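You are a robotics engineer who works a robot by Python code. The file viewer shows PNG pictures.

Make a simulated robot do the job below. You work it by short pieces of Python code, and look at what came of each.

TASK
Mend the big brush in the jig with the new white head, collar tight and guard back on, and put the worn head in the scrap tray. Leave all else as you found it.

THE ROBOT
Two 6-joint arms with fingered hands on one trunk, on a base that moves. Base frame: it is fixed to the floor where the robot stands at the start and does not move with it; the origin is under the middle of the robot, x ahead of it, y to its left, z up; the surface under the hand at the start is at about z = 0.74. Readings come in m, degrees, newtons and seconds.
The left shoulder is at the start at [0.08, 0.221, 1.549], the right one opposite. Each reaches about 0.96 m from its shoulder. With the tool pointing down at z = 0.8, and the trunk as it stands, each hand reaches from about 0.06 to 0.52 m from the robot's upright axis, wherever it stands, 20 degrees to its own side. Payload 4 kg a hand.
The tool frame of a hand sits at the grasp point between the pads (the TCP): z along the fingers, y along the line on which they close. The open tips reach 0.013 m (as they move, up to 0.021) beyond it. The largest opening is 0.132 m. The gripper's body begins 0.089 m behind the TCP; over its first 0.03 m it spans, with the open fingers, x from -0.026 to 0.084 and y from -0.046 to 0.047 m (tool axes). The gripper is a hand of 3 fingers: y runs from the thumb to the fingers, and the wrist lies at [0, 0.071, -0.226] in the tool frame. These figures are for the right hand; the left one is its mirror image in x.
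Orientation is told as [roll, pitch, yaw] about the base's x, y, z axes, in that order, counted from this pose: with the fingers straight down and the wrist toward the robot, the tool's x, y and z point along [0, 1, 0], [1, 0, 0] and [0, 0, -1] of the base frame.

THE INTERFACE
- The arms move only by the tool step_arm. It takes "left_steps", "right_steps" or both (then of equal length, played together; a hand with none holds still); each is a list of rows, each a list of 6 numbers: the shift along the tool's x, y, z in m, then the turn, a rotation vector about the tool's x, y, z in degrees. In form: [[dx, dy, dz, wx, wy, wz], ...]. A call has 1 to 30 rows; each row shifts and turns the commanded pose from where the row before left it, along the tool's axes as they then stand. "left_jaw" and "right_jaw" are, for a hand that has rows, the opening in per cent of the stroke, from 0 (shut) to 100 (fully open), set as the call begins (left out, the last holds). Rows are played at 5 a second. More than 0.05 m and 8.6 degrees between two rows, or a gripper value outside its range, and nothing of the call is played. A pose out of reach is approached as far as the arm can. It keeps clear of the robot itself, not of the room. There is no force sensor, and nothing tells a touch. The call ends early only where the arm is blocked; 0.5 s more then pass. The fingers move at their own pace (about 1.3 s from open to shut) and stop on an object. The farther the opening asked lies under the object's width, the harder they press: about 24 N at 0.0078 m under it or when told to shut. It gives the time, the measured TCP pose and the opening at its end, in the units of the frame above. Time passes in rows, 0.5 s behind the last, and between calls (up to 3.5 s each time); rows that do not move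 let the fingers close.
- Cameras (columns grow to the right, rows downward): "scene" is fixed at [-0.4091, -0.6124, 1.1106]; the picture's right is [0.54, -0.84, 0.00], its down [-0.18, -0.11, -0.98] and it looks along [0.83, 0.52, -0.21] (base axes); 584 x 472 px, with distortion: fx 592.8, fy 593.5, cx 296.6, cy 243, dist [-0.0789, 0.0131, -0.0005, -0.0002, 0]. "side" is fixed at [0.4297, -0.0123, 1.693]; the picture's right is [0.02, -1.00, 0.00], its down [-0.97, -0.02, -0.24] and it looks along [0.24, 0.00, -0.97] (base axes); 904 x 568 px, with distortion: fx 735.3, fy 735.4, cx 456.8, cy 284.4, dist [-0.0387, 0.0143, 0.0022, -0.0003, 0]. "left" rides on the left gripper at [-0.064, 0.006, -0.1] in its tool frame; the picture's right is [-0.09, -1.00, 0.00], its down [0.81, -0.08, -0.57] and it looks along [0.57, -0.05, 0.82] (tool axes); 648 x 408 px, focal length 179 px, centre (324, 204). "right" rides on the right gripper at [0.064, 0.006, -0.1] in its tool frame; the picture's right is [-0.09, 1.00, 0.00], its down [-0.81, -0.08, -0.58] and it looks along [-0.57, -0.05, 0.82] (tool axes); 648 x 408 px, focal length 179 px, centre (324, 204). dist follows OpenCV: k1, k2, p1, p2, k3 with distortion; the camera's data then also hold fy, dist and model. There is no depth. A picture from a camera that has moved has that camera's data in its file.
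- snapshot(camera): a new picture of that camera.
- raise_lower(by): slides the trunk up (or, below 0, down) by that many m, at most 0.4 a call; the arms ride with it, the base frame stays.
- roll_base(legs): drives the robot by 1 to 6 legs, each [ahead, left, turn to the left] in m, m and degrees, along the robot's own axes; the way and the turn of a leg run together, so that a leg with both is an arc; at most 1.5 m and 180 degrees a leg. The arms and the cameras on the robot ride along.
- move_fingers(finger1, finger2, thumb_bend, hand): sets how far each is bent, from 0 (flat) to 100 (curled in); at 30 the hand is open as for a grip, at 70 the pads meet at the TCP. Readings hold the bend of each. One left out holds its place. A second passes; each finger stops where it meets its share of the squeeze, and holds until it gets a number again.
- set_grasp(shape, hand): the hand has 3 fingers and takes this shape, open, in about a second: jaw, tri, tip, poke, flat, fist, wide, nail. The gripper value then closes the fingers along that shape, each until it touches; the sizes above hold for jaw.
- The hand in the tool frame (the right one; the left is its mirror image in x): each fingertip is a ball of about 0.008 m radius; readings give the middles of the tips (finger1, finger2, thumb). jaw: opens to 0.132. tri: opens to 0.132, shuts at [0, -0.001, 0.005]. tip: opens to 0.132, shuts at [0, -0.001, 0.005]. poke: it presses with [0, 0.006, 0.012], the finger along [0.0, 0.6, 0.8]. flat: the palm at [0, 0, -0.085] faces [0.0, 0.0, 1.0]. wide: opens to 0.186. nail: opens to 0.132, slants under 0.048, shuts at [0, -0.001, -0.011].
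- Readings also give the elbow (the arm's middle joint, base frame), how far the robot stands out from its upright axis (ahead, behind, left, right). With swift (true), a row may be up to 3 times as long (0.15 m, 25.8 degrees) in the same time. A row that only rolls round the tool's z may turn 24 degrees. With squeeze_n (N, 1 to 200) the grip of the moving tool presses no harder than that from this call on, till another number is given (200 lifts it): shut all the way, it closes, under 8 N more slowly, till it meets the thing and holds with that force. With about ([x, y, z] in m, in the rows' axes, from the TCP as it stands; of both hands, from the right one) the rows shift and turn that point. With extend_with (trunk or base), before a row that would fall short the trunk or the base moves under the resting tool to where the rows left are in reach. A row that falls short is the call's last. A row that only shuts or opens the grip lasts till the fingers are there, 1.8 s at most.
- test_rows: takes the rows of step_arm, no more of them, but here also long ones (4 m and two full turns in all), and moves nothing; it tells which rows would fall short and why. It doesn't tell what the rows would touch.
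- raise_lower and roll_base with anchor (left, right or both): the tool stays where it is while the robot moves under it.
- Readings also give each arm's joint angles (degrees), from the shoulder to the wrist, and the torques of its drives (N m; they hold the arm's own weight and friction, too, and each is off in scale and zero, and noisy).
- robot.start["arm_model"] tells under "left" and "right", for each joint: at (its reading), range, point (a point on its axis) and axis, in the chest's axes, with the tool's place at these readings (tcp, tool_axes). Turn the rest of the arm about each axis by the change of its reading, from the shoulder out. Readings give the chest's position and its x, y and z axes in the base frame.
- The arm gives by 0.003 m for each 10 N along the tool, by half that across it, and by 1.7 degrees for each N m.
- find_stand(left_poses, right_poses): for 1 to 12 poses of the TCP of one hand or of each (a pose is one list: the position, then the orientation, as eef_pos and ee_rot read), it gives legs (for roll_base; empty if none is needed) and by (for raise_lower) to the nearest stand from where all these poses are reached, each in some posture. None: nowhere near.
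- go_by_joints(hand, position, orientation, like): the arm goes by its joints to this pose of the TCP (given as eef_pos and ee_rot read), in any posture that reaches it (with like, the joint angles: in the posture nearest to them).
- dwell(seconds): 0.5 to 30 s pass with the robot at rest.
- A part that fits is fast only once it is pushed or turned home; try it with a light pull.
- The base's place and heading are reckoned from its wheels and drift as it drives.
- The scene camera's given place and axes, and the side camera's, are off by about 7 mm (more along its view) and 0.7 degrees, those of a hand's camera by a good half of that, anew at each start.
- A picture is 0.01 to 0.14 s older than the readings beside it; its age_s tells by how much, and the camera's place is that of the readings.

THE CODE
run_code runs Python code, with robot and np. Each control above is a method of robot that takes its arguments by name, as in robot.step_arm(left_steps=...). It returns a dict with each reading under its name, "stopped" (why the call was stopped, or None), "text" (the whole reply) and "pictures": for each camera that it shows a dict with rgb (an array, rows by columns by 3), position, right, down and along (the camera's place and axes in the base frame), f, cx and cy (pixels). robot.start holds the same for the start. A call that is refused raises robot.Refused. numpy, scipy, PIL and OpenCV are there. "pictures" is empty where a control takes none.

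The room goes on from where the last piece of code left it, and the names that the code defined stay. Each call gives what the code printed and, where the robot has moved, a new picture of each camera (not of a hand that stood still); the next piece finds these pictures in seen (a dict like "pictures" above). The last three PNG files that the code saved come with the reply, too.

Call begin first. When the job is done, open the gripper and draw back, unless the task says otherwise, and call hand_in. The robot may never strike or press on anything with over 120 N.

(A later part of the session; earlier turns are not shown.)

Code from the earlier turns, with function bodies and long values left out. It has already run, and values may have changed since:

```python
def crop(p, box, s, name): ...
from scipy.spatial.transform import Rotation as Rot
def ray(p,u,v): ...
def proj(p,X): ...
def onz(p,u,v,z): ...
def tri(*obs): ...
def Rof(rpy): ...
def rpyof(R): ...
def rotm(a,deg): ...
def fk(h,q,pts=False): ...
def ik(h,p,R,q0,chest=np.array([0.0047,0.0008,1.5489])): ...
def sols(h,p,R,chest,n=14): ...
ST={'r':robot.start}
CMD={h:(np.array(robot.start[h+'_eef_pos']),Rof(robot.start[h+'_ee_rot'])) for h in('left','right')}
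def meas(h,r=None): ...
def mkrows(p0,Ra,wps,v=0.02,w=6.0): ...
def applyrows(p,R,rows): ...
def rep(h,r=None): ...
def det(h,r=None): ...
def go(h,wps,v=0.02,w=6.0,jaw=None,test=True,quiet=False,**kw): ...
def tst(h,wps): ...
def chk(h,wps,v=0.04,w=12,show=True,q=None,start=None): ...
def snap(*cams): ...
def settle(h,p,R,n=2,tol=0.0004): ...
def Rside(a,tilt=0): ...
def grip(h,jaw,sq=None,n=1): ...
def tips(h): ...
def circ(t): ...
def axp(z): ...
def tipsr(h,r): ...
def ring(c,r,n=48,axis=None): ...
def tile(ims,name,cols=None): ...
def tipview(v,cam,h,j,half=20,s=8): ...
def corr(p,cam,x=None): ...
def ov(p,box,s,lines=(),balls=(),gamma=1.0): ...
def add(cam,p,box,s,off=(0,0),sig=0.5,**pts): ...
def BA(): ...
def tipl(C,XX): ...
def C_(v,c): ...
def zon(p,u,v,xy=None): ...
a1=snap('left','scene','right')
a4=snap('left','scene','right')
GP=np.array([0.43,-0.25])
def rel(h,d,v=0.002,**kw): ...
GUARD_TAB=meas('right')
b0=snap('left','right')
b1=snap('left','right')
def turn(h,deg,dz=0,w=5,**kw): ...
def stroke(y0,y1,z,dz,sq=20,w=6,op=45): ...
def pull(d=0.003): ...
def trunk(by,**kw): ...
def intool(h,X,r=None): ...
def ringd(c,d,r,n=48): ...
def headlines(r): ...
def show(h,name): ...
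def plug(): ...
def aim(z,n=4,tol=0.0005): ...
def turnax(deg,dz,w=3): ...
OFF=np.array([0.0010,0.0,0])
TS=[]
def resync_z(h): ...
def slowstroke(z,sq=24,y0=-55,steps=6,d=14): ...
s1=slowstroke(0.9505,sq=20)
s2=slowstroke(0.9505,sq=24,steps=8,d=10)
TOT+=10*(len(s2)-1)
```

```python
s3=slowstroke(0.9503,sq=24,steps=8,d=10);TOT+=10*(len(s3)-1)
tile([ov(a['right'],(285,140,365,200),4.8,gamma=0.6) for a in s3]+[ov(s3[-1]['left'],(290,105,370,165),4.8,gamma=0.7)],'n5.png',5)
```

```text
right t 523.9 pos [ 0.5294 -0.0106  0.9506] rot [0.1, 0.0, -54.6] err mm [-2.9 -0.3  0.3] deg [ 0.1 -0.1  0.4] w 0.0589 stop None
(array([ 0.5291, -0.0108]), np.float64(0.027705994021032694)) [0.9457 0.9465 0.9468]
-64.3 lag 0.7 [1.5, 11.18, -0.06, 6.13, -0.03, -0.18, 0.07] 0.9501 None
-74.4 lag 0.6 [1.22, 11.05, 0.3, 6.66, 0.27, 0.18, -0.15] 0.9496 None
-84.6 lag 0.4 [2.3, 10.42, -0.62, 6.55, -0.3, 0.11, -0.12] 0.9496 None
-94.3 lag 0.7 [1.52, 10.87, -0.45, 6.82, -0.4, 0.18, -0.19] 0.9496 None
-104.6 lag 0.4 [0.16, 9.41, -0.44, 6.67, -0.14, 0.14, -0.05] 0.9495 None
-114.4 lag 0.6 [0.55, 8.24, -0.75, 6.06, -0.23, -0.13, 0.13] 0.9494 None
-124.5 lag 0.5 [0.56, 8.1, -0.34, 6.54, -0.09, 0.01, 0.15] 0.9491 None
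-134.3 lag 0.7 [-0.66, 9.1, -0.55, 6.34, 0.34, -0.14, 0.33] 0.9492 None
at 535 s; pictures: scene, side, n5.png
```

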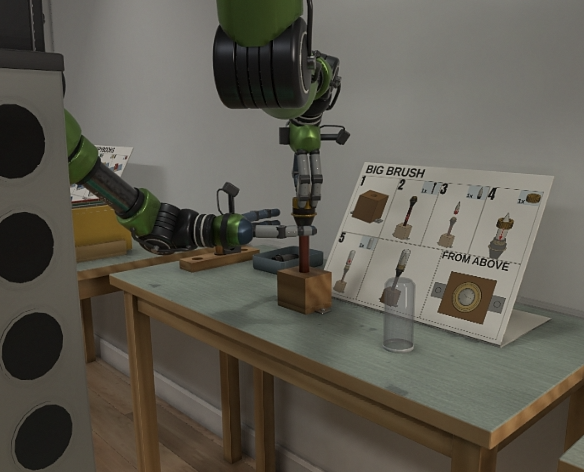

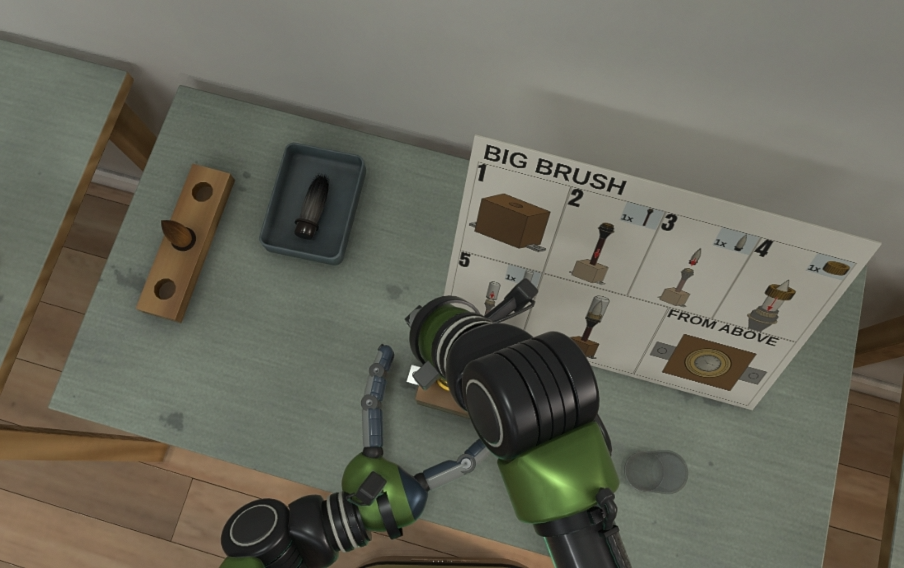

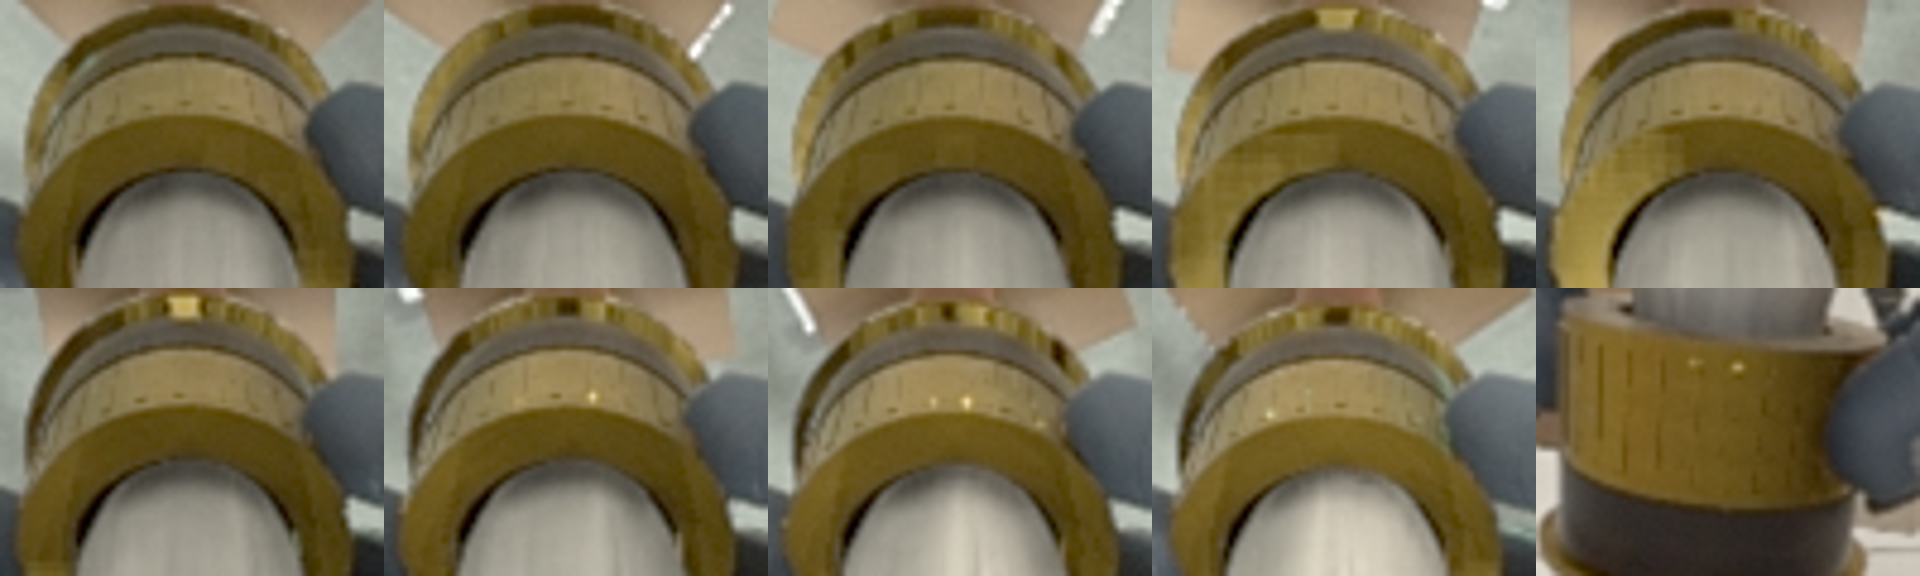

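```python
s4=slowstroke(0.9495,sq=40,y0=-112,steps=3,d=6)
grip('right',45,n=2);s5=snap('left','right')
tile([ov(a['left'],(290,100,370,175),4.8,gamma=0.7) for a in s3[-4:]+[b0]+s4+[s5]],'n6.png',5)
```

```text
right t 537.4 pos [ 0.5302 -0.0116  0.95  ] rot [0.4, -0.2, -111.5] err mm [-2.1 -1.3  0.5] deg [-0.3 -0.3  0.5] w 0.0593 stop None
(array([ 0.5312, -0.0117]), np.float64(0.027190394443064272)) [0.9445 0.9452 0.9454]
-117.0 lag 1.0 [0.55, 8.86, -0.34, 6.73, -0.19, 0.09, 0.25] 0.9492 None
-122.6 lag 1.4 [-0.08, 8.51, -0.55, 6.47, 0.08, 0.34, 0.44] 0.9492 None
-128.6 lag 1.4 [-0.48, 7.09, -0.42, 5.81, 0.28, -0.1, 0.44] 0.9487 None
at 544 s; pictures: scene, right, side, n6.png
```

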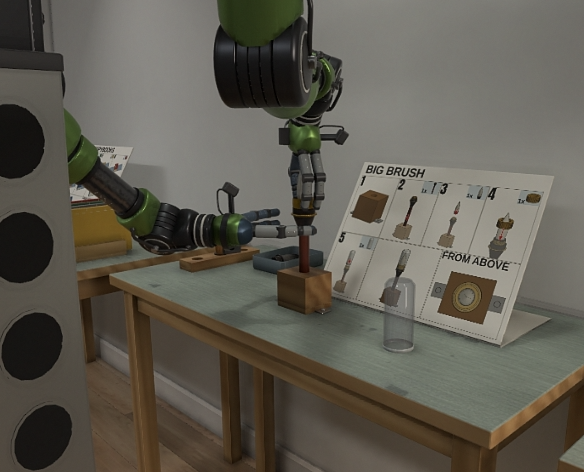

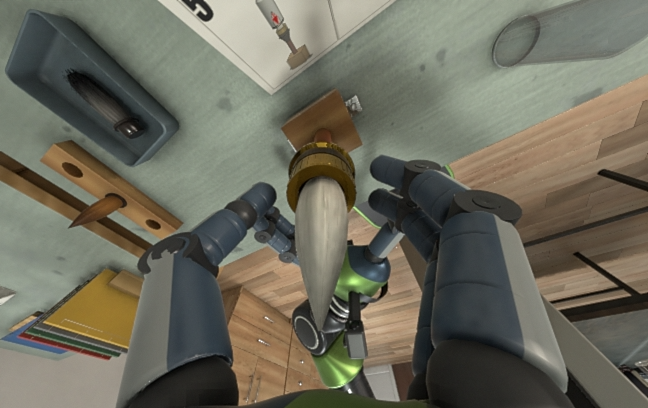

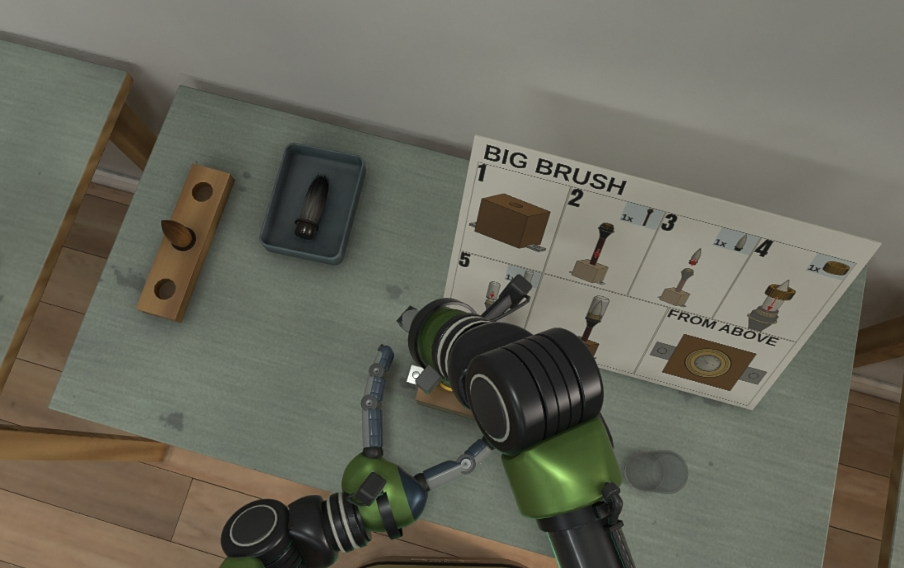

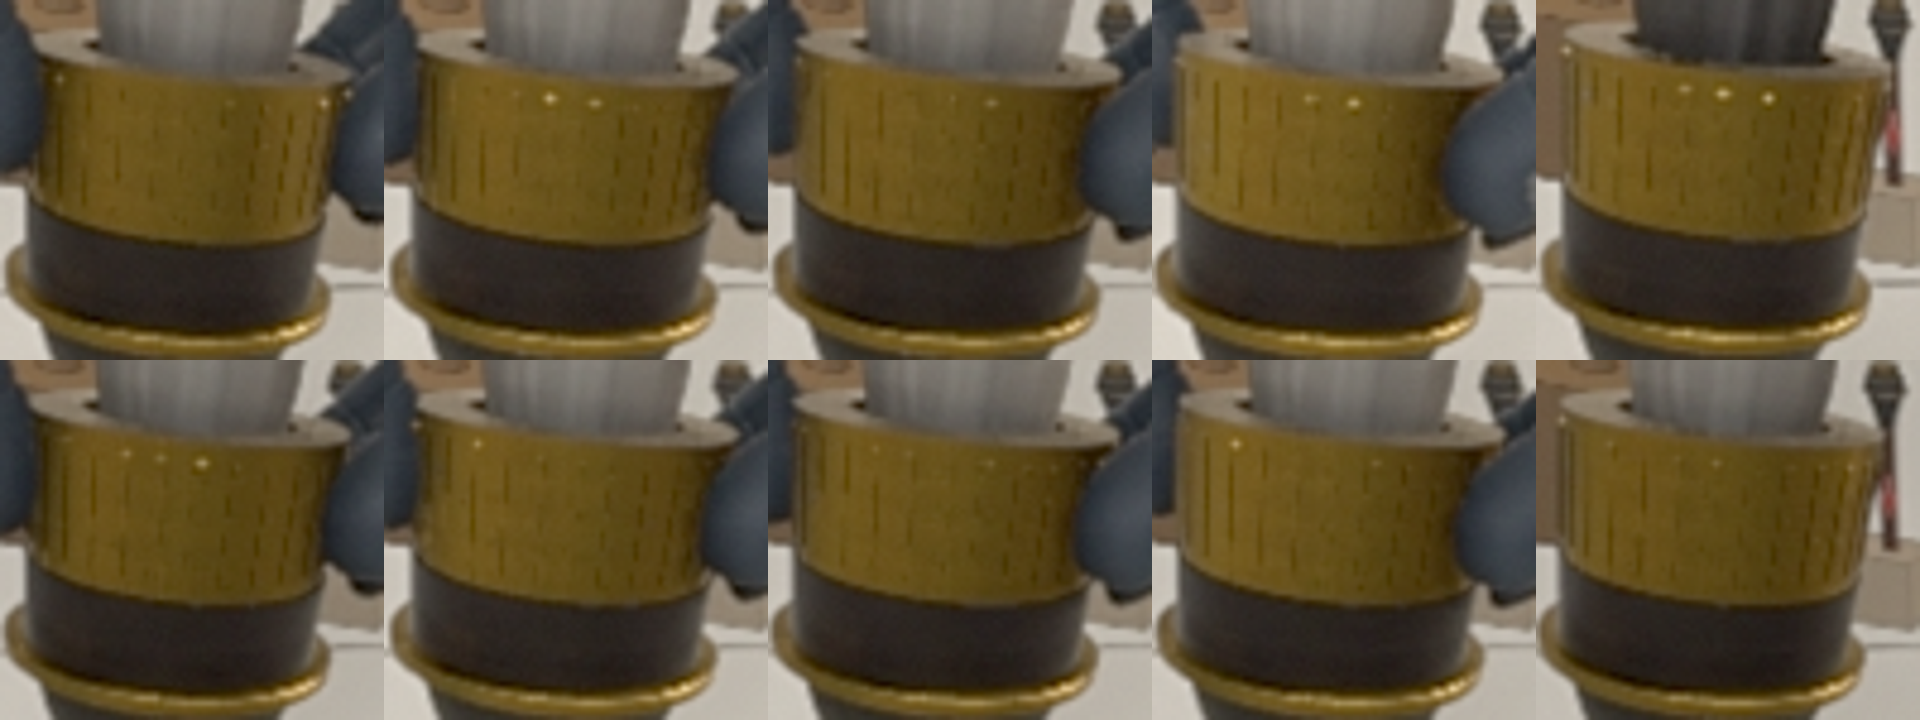

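```python
s6=slowstroke(0.9492,sq=40,y0=-105,steps=4,d=4)
grip('right',45,n=2);s7=snap('left','right')
ims=[ov(a['left'],(290,85,370,150),9,gamma=0.7).crop((0,100,720,420)) for a in [s5]+s6+[s7]]
tile(ims,'n7.png',2)
```

```text
right t 545.7 pos [ 0.5311 -0.011   0.9489] rot [0.4, -0.1, -104.4] err mm [-1.2 -0.7 -0.3] deg [-0.2 -0.4  0.6] w 0.0596 stop None
(array([ 0.5309, -0.0102]), np.float64(0.02816439557635031)) [0.9445 0.9441 0.9446]
-108.3 lag 0.7 [-0.76, 8.47, -1.06, 6.74, 0.68, 0.38, 0.29] 0.9485 None
-112.3 lag 0.7 [-0.9, 8.5, -0.95, 6.22, 0.72, -0.01, 0.39] 0.9485 None
-115.8 lag 1.2 [-1.34, 7.86, -0.29, 6.24, 0.79, -0.11, 0.57] 0.9488 None
-119.5 lag 1.5 [-1.96, 7.49, -0.39, 6.93, 1.2, -0.05, 0.74] 0.9489 None
at 553 s; pictures: scene, right, side, n7.png
```

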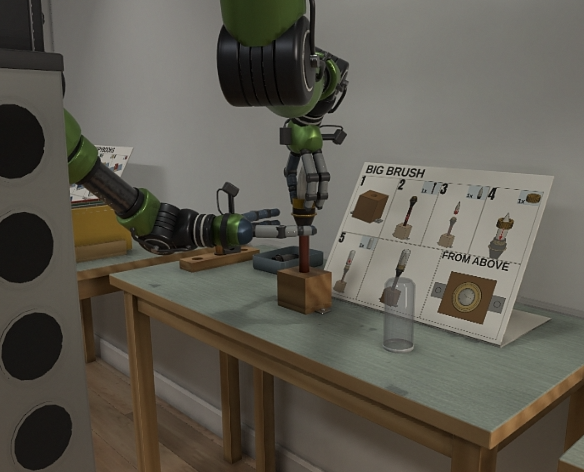

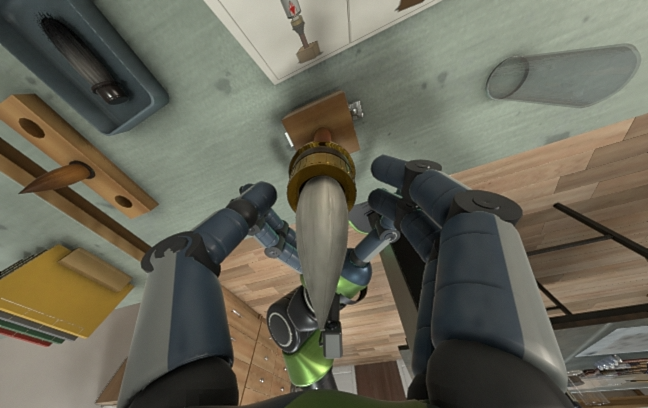

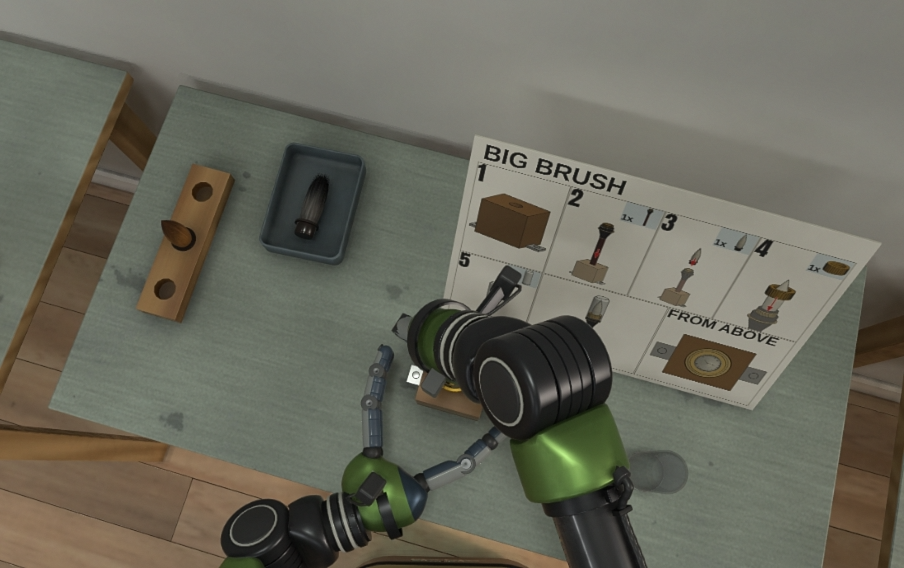

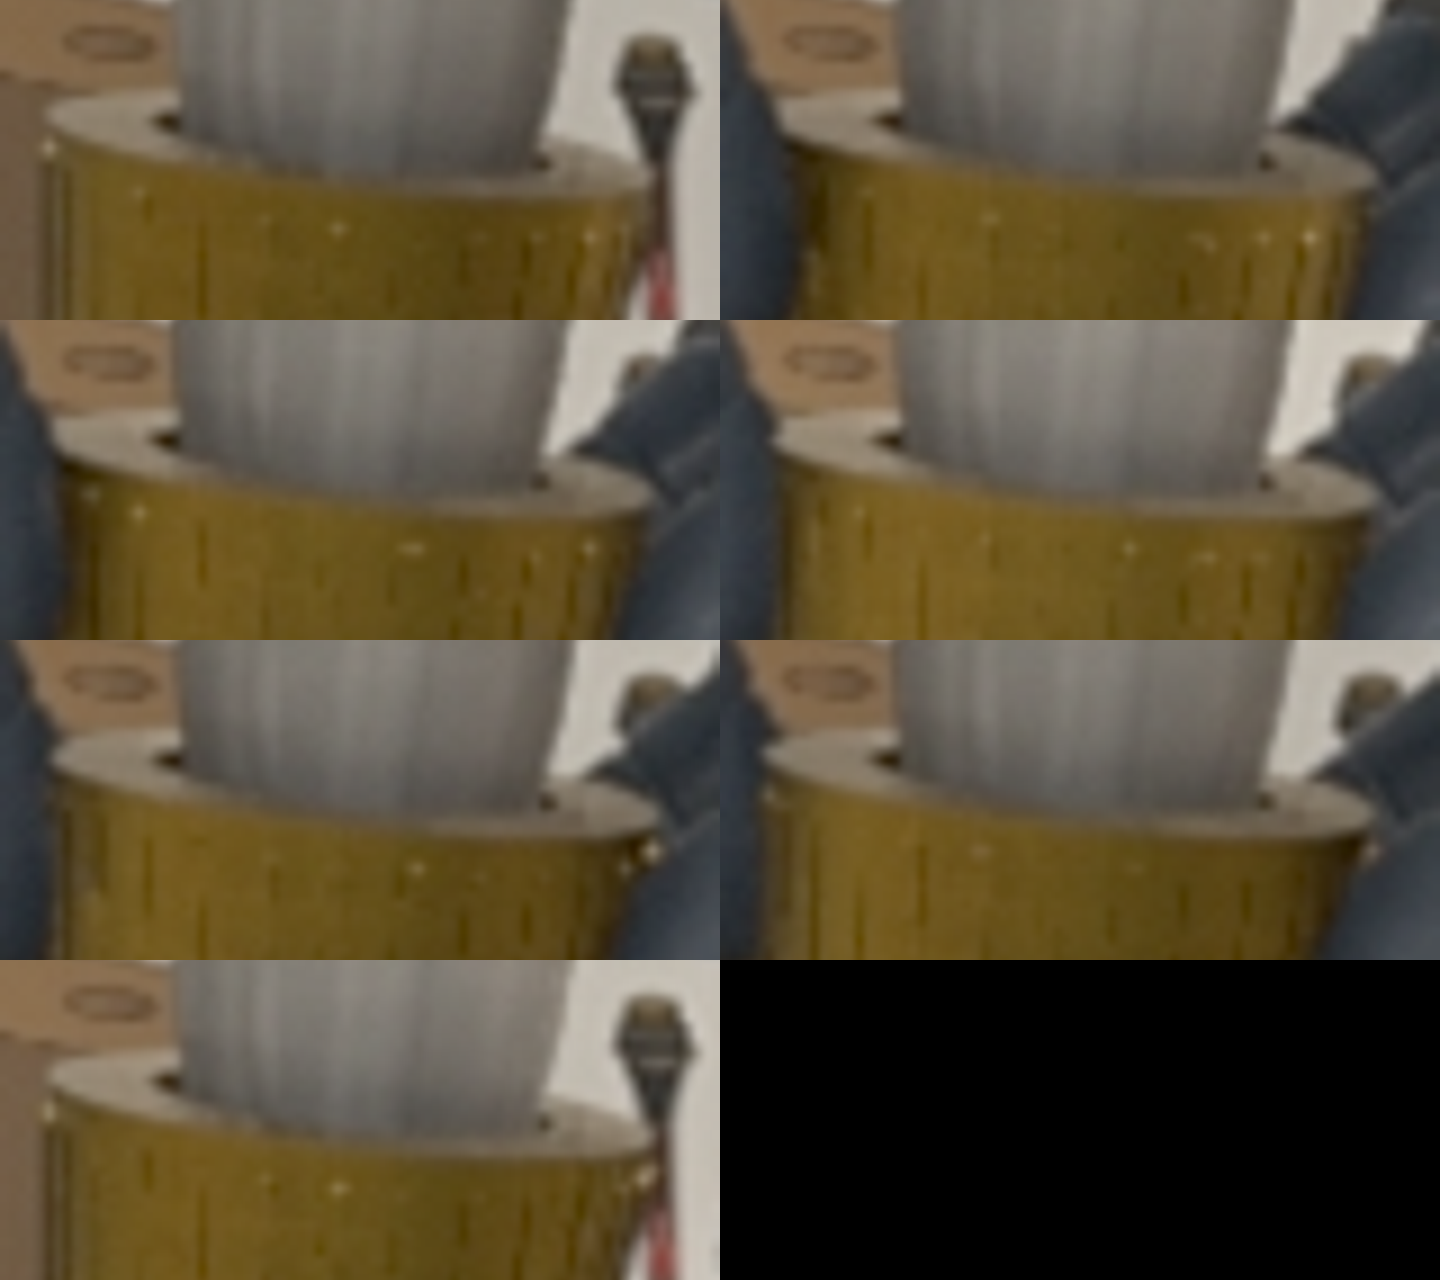

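```python
grip('right',55,n=2)
go('right',[(axp(1.07)+OFF,[0,0,-120])],v=0.01)
resync_z('right')
wp=[([0.47,-0.17,1.05],[0,0,-115]),([GP[0],GP[1],0.92],[0,0,-110])]
go('right',wp,v=0.02,jaw=60)
go('right',[([GP[0]+0.0005,GP[1],0.8175],[0,0,-110])],v=0.008);det('right')
p0=snap('right','scene')
print(GUARD_TAB[0])
grip('right',0,2,n=7);det('right');print(circ(tips('right')))
grip('right',0,16,n=3);rep('right');det('right');print(circ(tips('right')))
p1=snap('right','scene')
tile([ov(a['right'],(260,110,390,280),4.5,gamma=0.7) for a in (a1,p0,p1)],'p1.png',3)
```

```text
right t 556.7 pos [ 0.5306 -0.0123  1.0701] rot [0.2, -0.1, -119.5] err mm [-1.7 -2.   0.1] deg [-0.2 -0.1  0.5] w 0.0721 stop None
right t 560.5 pos [ 0.4292 -0.2517  0.9213] rot [0.0, 0.3, -109.6] err mm [-0.8 -1.7  1.3] deg [ 0.3 -0.1  0.4] w 0.08 stop None
right t 563.6 pos [ 0.4306 -0.2535  0.8184] rot [0.2, -0.1, -109.5] err mm [ 0.1 -3.5  0.9] deg [-0.2 -0.2  0.5] w 0.08 stop None
  q [16.6, -3.9, 0.0, 81.8, 40.7, -78.7, 84.2] tq [0.41, 5.89, -1.3, 5.06, 0.5, 0.1, -0.04] bend [46.0, 46.0, 46.0] tips [[0.0119, 0.0475, 0.0042], [-0.0111, 0.0482, 0.0064], [0.0001, -0.0495, 0.004]] chest [0.0028, -0.0001, 1.5306]
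[ 0.4286 -0.2507  0.8174]
  q [16.6, -3.9, 0.0, 81.8, 40.7, -78.7, 84.2] tq [-0.25, 5.08, 0.0, 5.51, 0.38, -0.07, -0.11] bend [57.0, 57.0, 57.0] tips [[0.0119, 0.0294, 0.0049], [-0.0119, 0.0297, 0.0048], [-0.0001, -0.0309, 0.0039]] chest [0.0027, -0.0001, 1.5306]
(array([ 0.4298, -0.2538]), np.float64(0.03139889501885747))
right t 567.3 pos [ 0.4302 -0.2535  0.8183] rot [0.2, -0.1, -109.5] err mm [-0.3 -3.5  0.8] deg [-0.2 -0.2  0.5] w 0.0413 stop None
  q [16.6, -3.9, 0.0, 81.8, 40.7, -78.7, 84.2] tq [0.12, 5.29, 0.08, 5.58, 0.54, -0.03, 0.0] bend [58.0, 57.0, 58.0] tips [[0.0113, 0.0281, 0.0054], [-0.0119, 0.0297, 0.0048], [-0.0003, -0.0285, 0.0029]] chest [0.0027, -0.0001, 1.5306]
(array([ 0.4277, -0.2541]), np.float64(0.02993961268523337))
at 567 s; pictures: scene, right, side, p1.png
```

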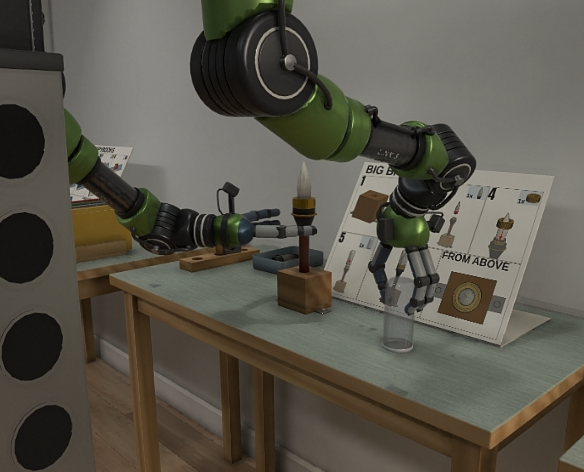

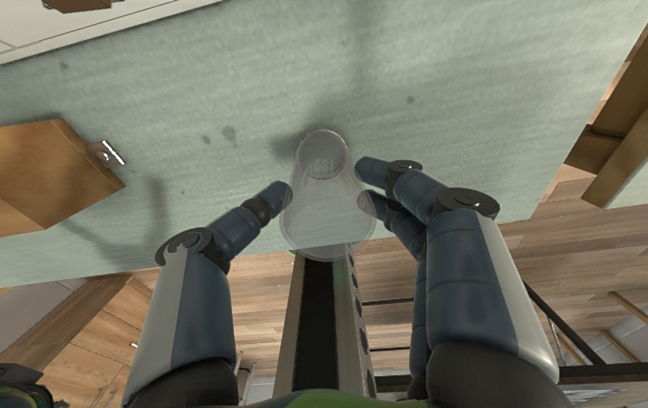

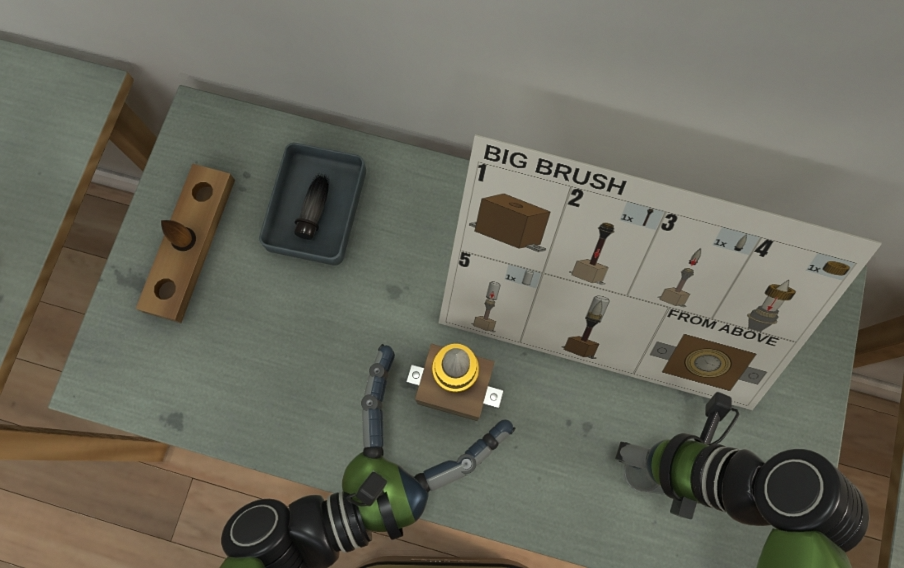

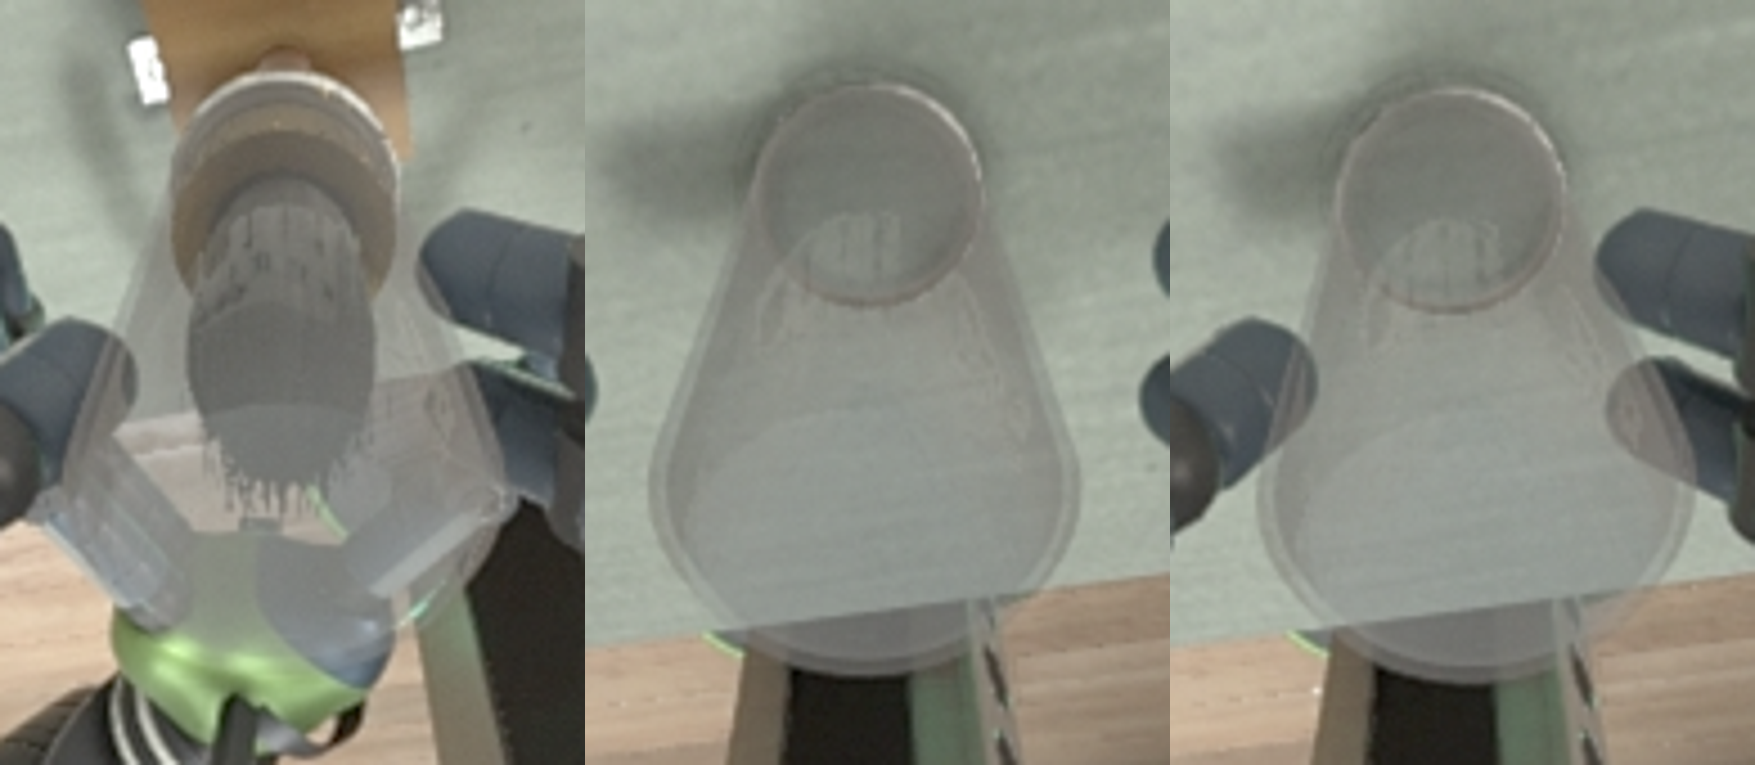

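```python
grip('right',50,n=3)
rel('right',[-0.0012,0.0026,0],v=0.001)
p2=snap('right','scene')
grip('right',0,2,n=7);det('right')
grip('right',0,16,n=3);rep('right');det('right');print(circ(tips('right')))
p3=snap('right','scene')
rel('right',[0,0,0.03],v=0.005)
p4=snap('right','scene')
tile([ov(a['right'],(265,110,385,280),4,gamma=0.7) for a in (a4,p2,p3,p4)],'p2.png',4)
```

```text
right t 569.8 pos [ 0.4286 -0.2499  0.8184] rot [0.2, -0.2, -109.5] err mm [-0.7 -2.5  0.9] deg [-0.3 -0.1  0.5] w 0.0653 stop None
  q [16.3, -4.2, 0.0, 82.0, 40.8, -78.4, 84.4] tq [0.36, 5.43, -0.25, 5.87, 0.44, -0.04, -0.12] bend [57.0, 57.0, 57.0] tips [[0.0123, 0.0292, 0.0056], [-0.0119, 0.0301, 0.0048], [-0.0004, -0.0318, 0.004]] chest [0.0027, -0.0001, 1.5306]
right t 572.9 pos [ 0.4286 -0.2498  0.8183] rot [0.2, -0.1, -109.5] err mm [-0.7 -2.4  0.8] deg [-0.2 -0.2  0.5] w 0.0415 stop None
  q [16.3, -4.2, 0.0, 82.0, 40.8, -78.4, 84.4] tq [-0.42, 5.72, -0.42, 5.61, 0.47, 0.0, -0.03] bend [58.0, 57.0, 57.0] tips [[0.0123, 0.028, 0.0048], [-0.0117, 0.029, 0.0045], [-0.0001, -0.0292, 0.0031]] chest [0.0027, -0.0001, 1.5306]
(array([ 0.4275, -0.2504]), np.float64(0.03011718181609779))
right t 574.5 pos [ 0.4288 -0.2491  0.8485] rot [0.2, -0.2, -109.5] err mm [-0.5 -1.7  1. ] deg [-0.3 -0.1  0.5] w 0.0415 stop None
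at 575 s; pictures: scene, right, side, p2.png
```

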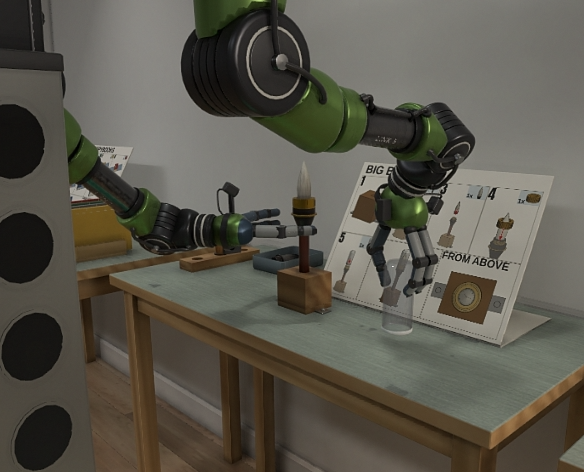

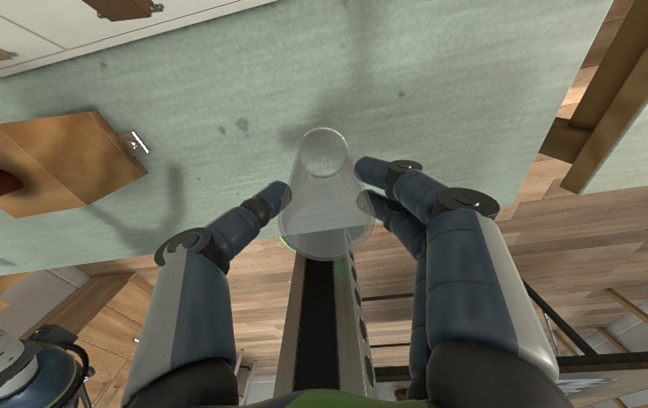

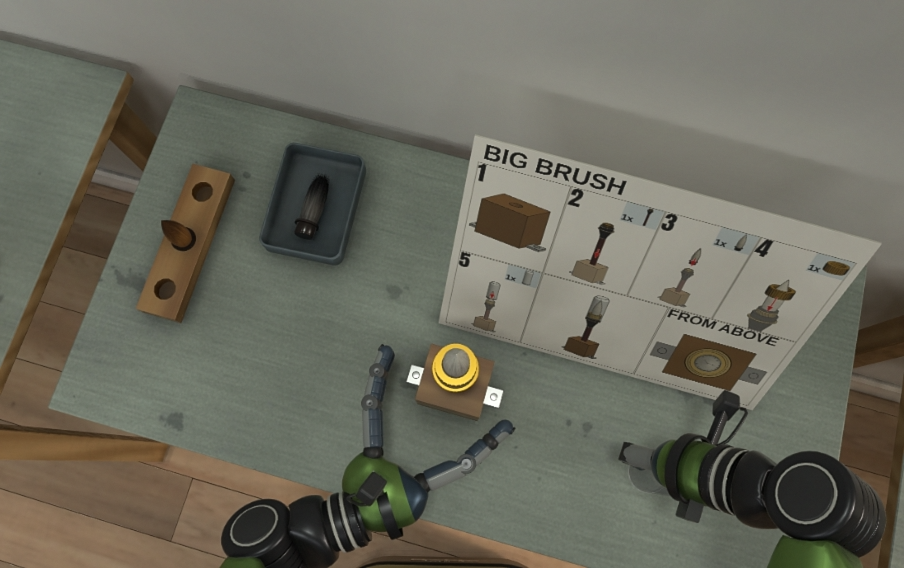

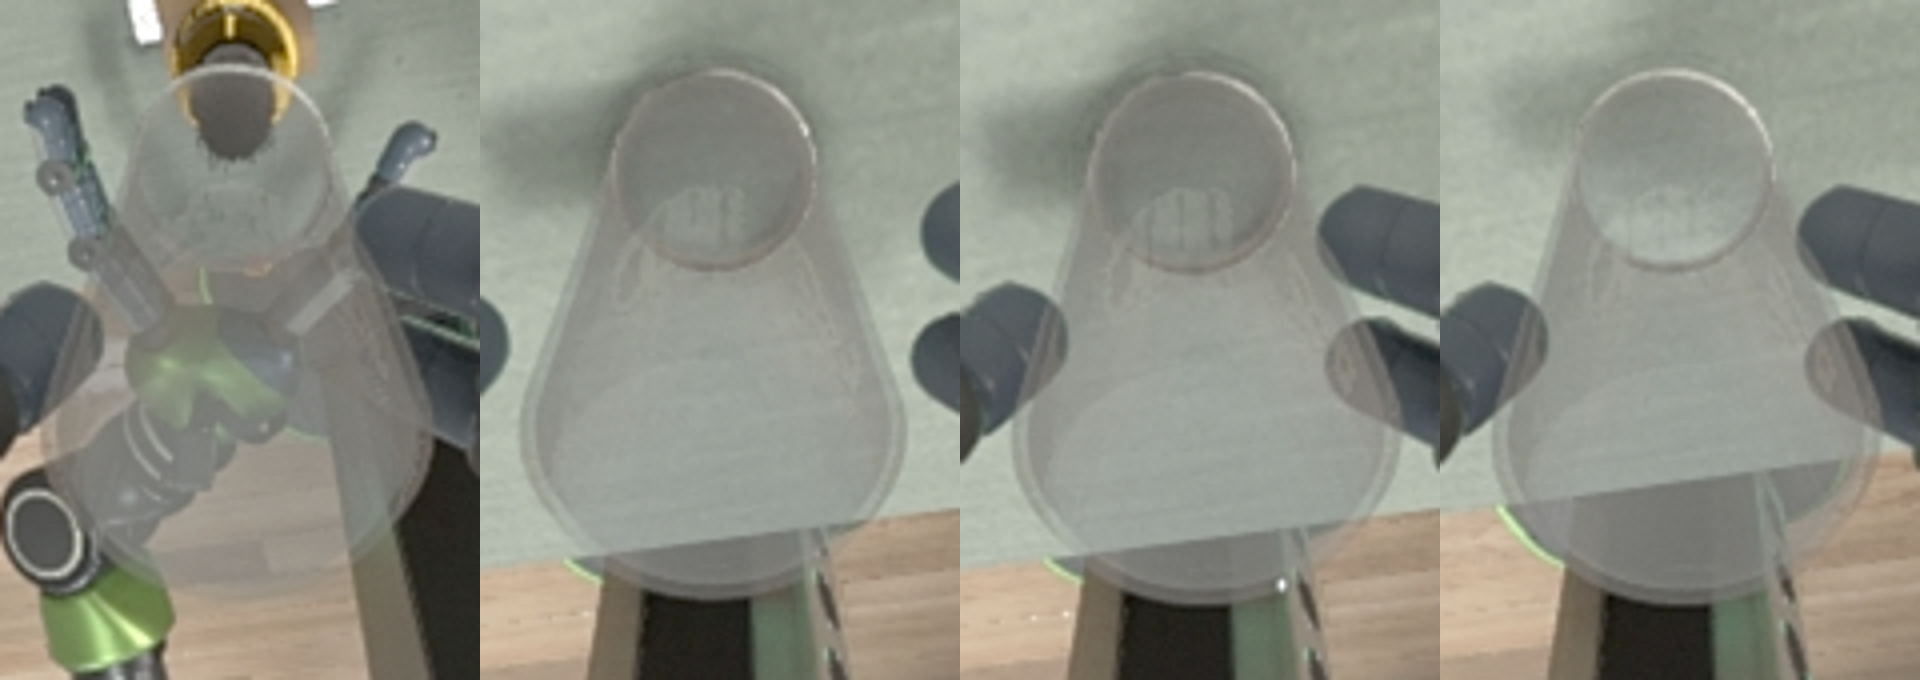

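```python
GO=np.array([0.001,0.0015,0])
wp=[([GP[0]+0.01,GP[1]+0.01,1.0],[0,0,-110]),([0.48,-0.14,1.125],[0,0,-110]),(axp(1.125)+GO,[0,0,-110])]
chk('right',wp,v=0.08)
go('right',wp,v=0.018)
q0=snap('scene')
go('right',[(axp(1.038)+GO,[0,0,-110])],v=0.006);det('right')
q1=snap('left','right','scene')
def showg(q,name):
    tile([ov(q['left'],(270,30,400,190),5.5,gamma=0.7),ov(q['scene'],(280,135,330,225),10,gamma=0.7),ov(q['right'],(280,105,370,200),7,gamma=0.6)],name,3) if False else None
    ims=[ov(q['left'],(270,30,390,190),5.4,gamma=0.7),ov(q['scene'],(280,135,330,225),10,gamma=0.7),ov(q['right'],(280,105,370,200),7,gamma=0.6)]
    tile(ims,name,3)
showg(q1,'q1.png')
```

```text
[ 0.435 -0.244  0.924] [   0.    0. -110.] [ 15.  -6. 101.  40. -91.  97.] 0.0
[ 0.44 -0.24  1.  ] [   0.    0. -110.] [  14.   -4.  112.   40. -100.  106.] 0.0
[ 0.453 -0.207  1.042] [   0.    0. -110.] [   8.   -1.  117.   40. -102.  115.] 0.0
[ 0.467 -0.173  1.083] [   0.    0. -110.] [   3.    3.  120.   39. -104.  123.] 0.0
[ 0.48  -0.14   1.125] [   0.    0. -110.] [  -2.    8.  121.   38. -107.  131.] 0.0
[ 0.506 -0.074  1.125] [   0.    0. -110.] [ -11.   12.  115.   34. -102.  136.] 0.0
[ 0.532 -0.009  1.125] [   0.    0. -110.] [-19.  18. 107.  30. -96. 140.] 0.0
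right t 580.5 pos [ 0.5282 -0.0073  1.1238] rot [0.2, -0.3, -109.6] err mm [-4.1  1.5 -1.2] deg [-0.4 -0.1  0.4] w 0.0415 stop None
right t 583.8 pos [ 0.528  -0.0079  1.0376] rot [0.2, -0.2, -109.6] err mm [-4.3  0.9 -0.4] deg [-0.3 -0.1  0.4] w 0.0415 stop None
  q [-19.1, 11.9, 0.0, 100.1, 30.0, -85.0, 133.3] tq [-0.93, 10.11, -0.22, 5.93, 0.26, 0.33, -0.15] bend [58.0, 57.0, 57.0] tips [[0.0123, 0.0276, 0.0052], [-0.0117, 0.029, 0.0045], [-0.0002, -0.0291, 0.0041]] chest [0.0026, -0.0006, 1.5303]
at 584 s; pictures: scene, right, side, q1.png
```

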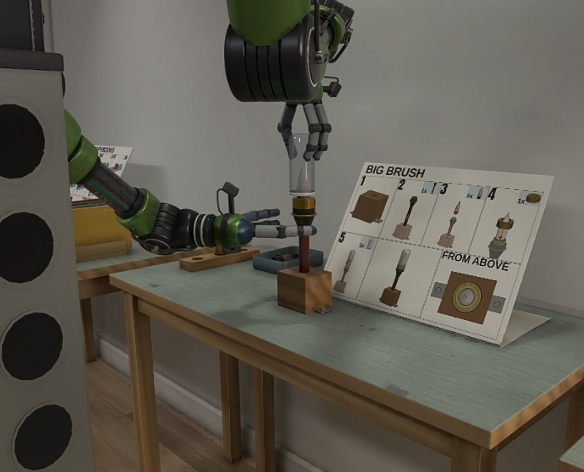

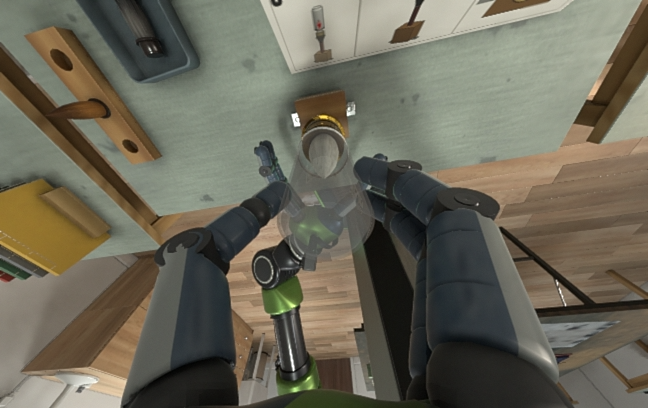

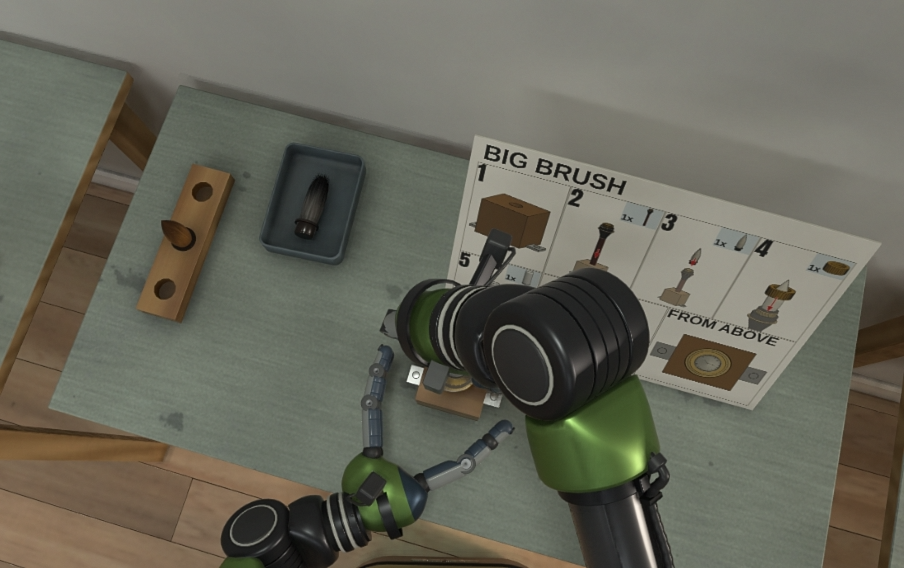

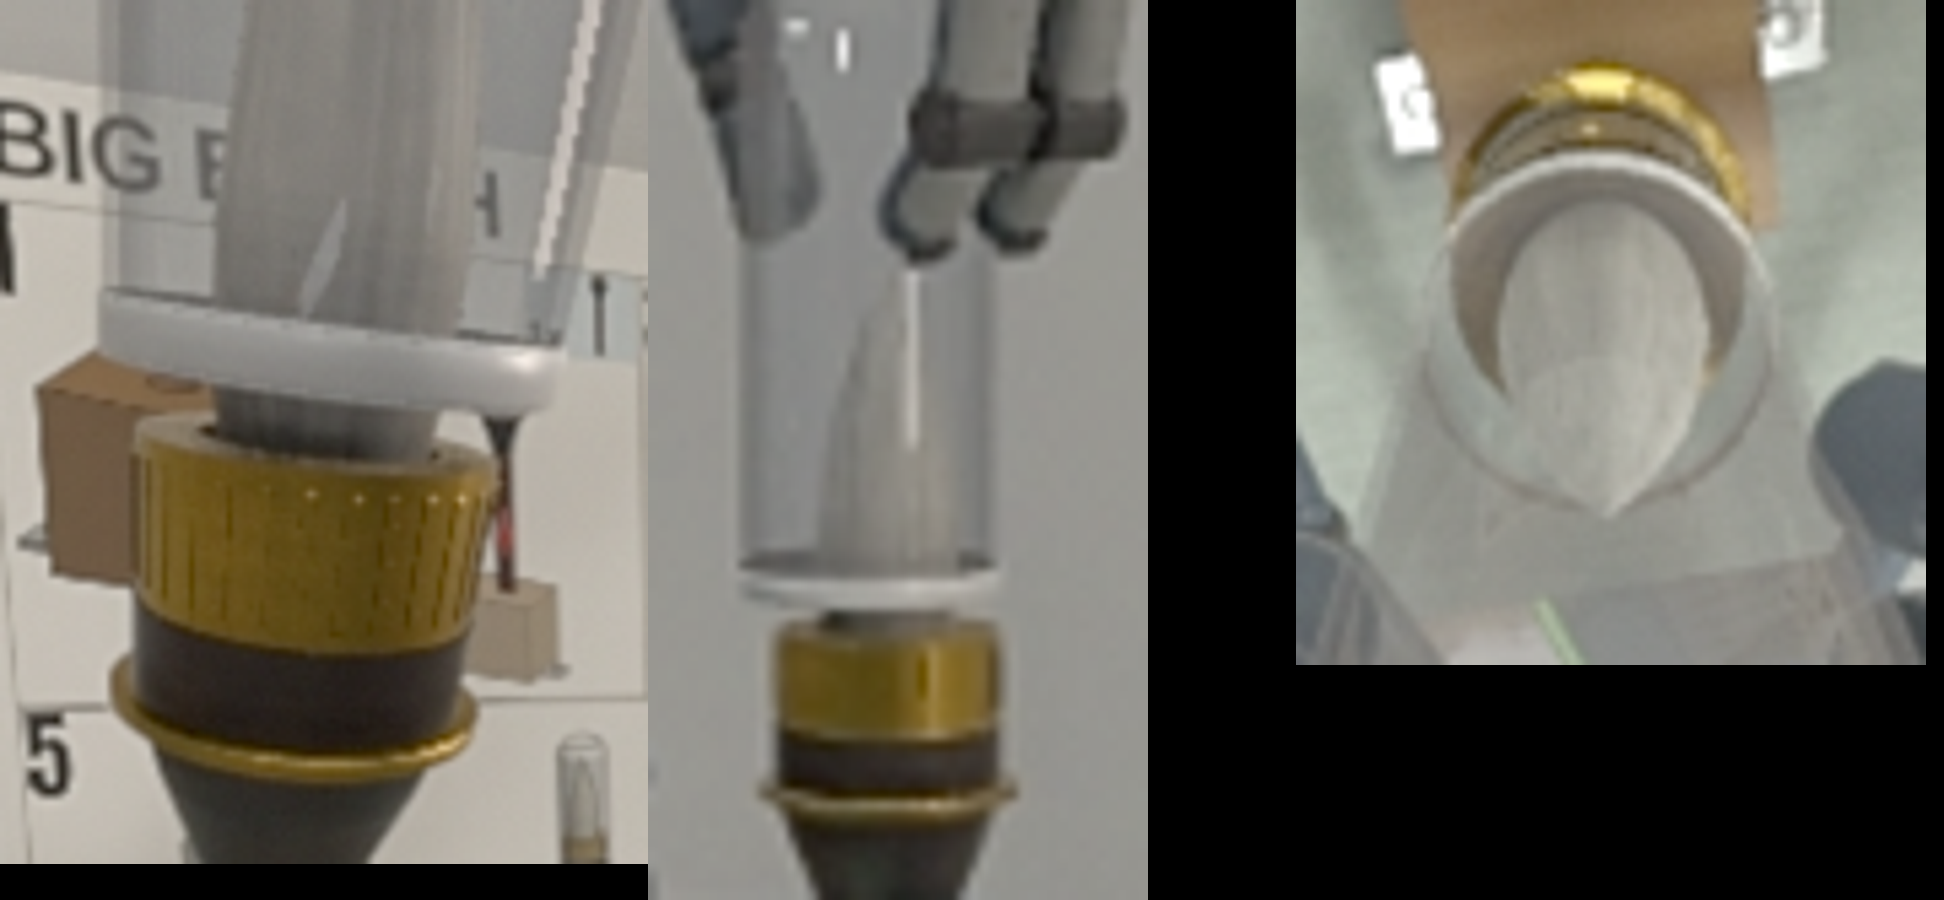

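```python
rel('right',[0.0041,-0.0012,-0.002],v=0.0015)
q2=snap('left','right','scene');showg(q2,'q2.png')
```

```text
right t 585.0 pos [ 0.5335 -0.0095  1.0367] rot [0.2, -0.2, -109.5] err mm [-2.9  0.5  0.7] deg [-0.3 -0.1  0.5] w 0.0415 stop None
at 585 s; pictures: scene, right, side, q2.png
```

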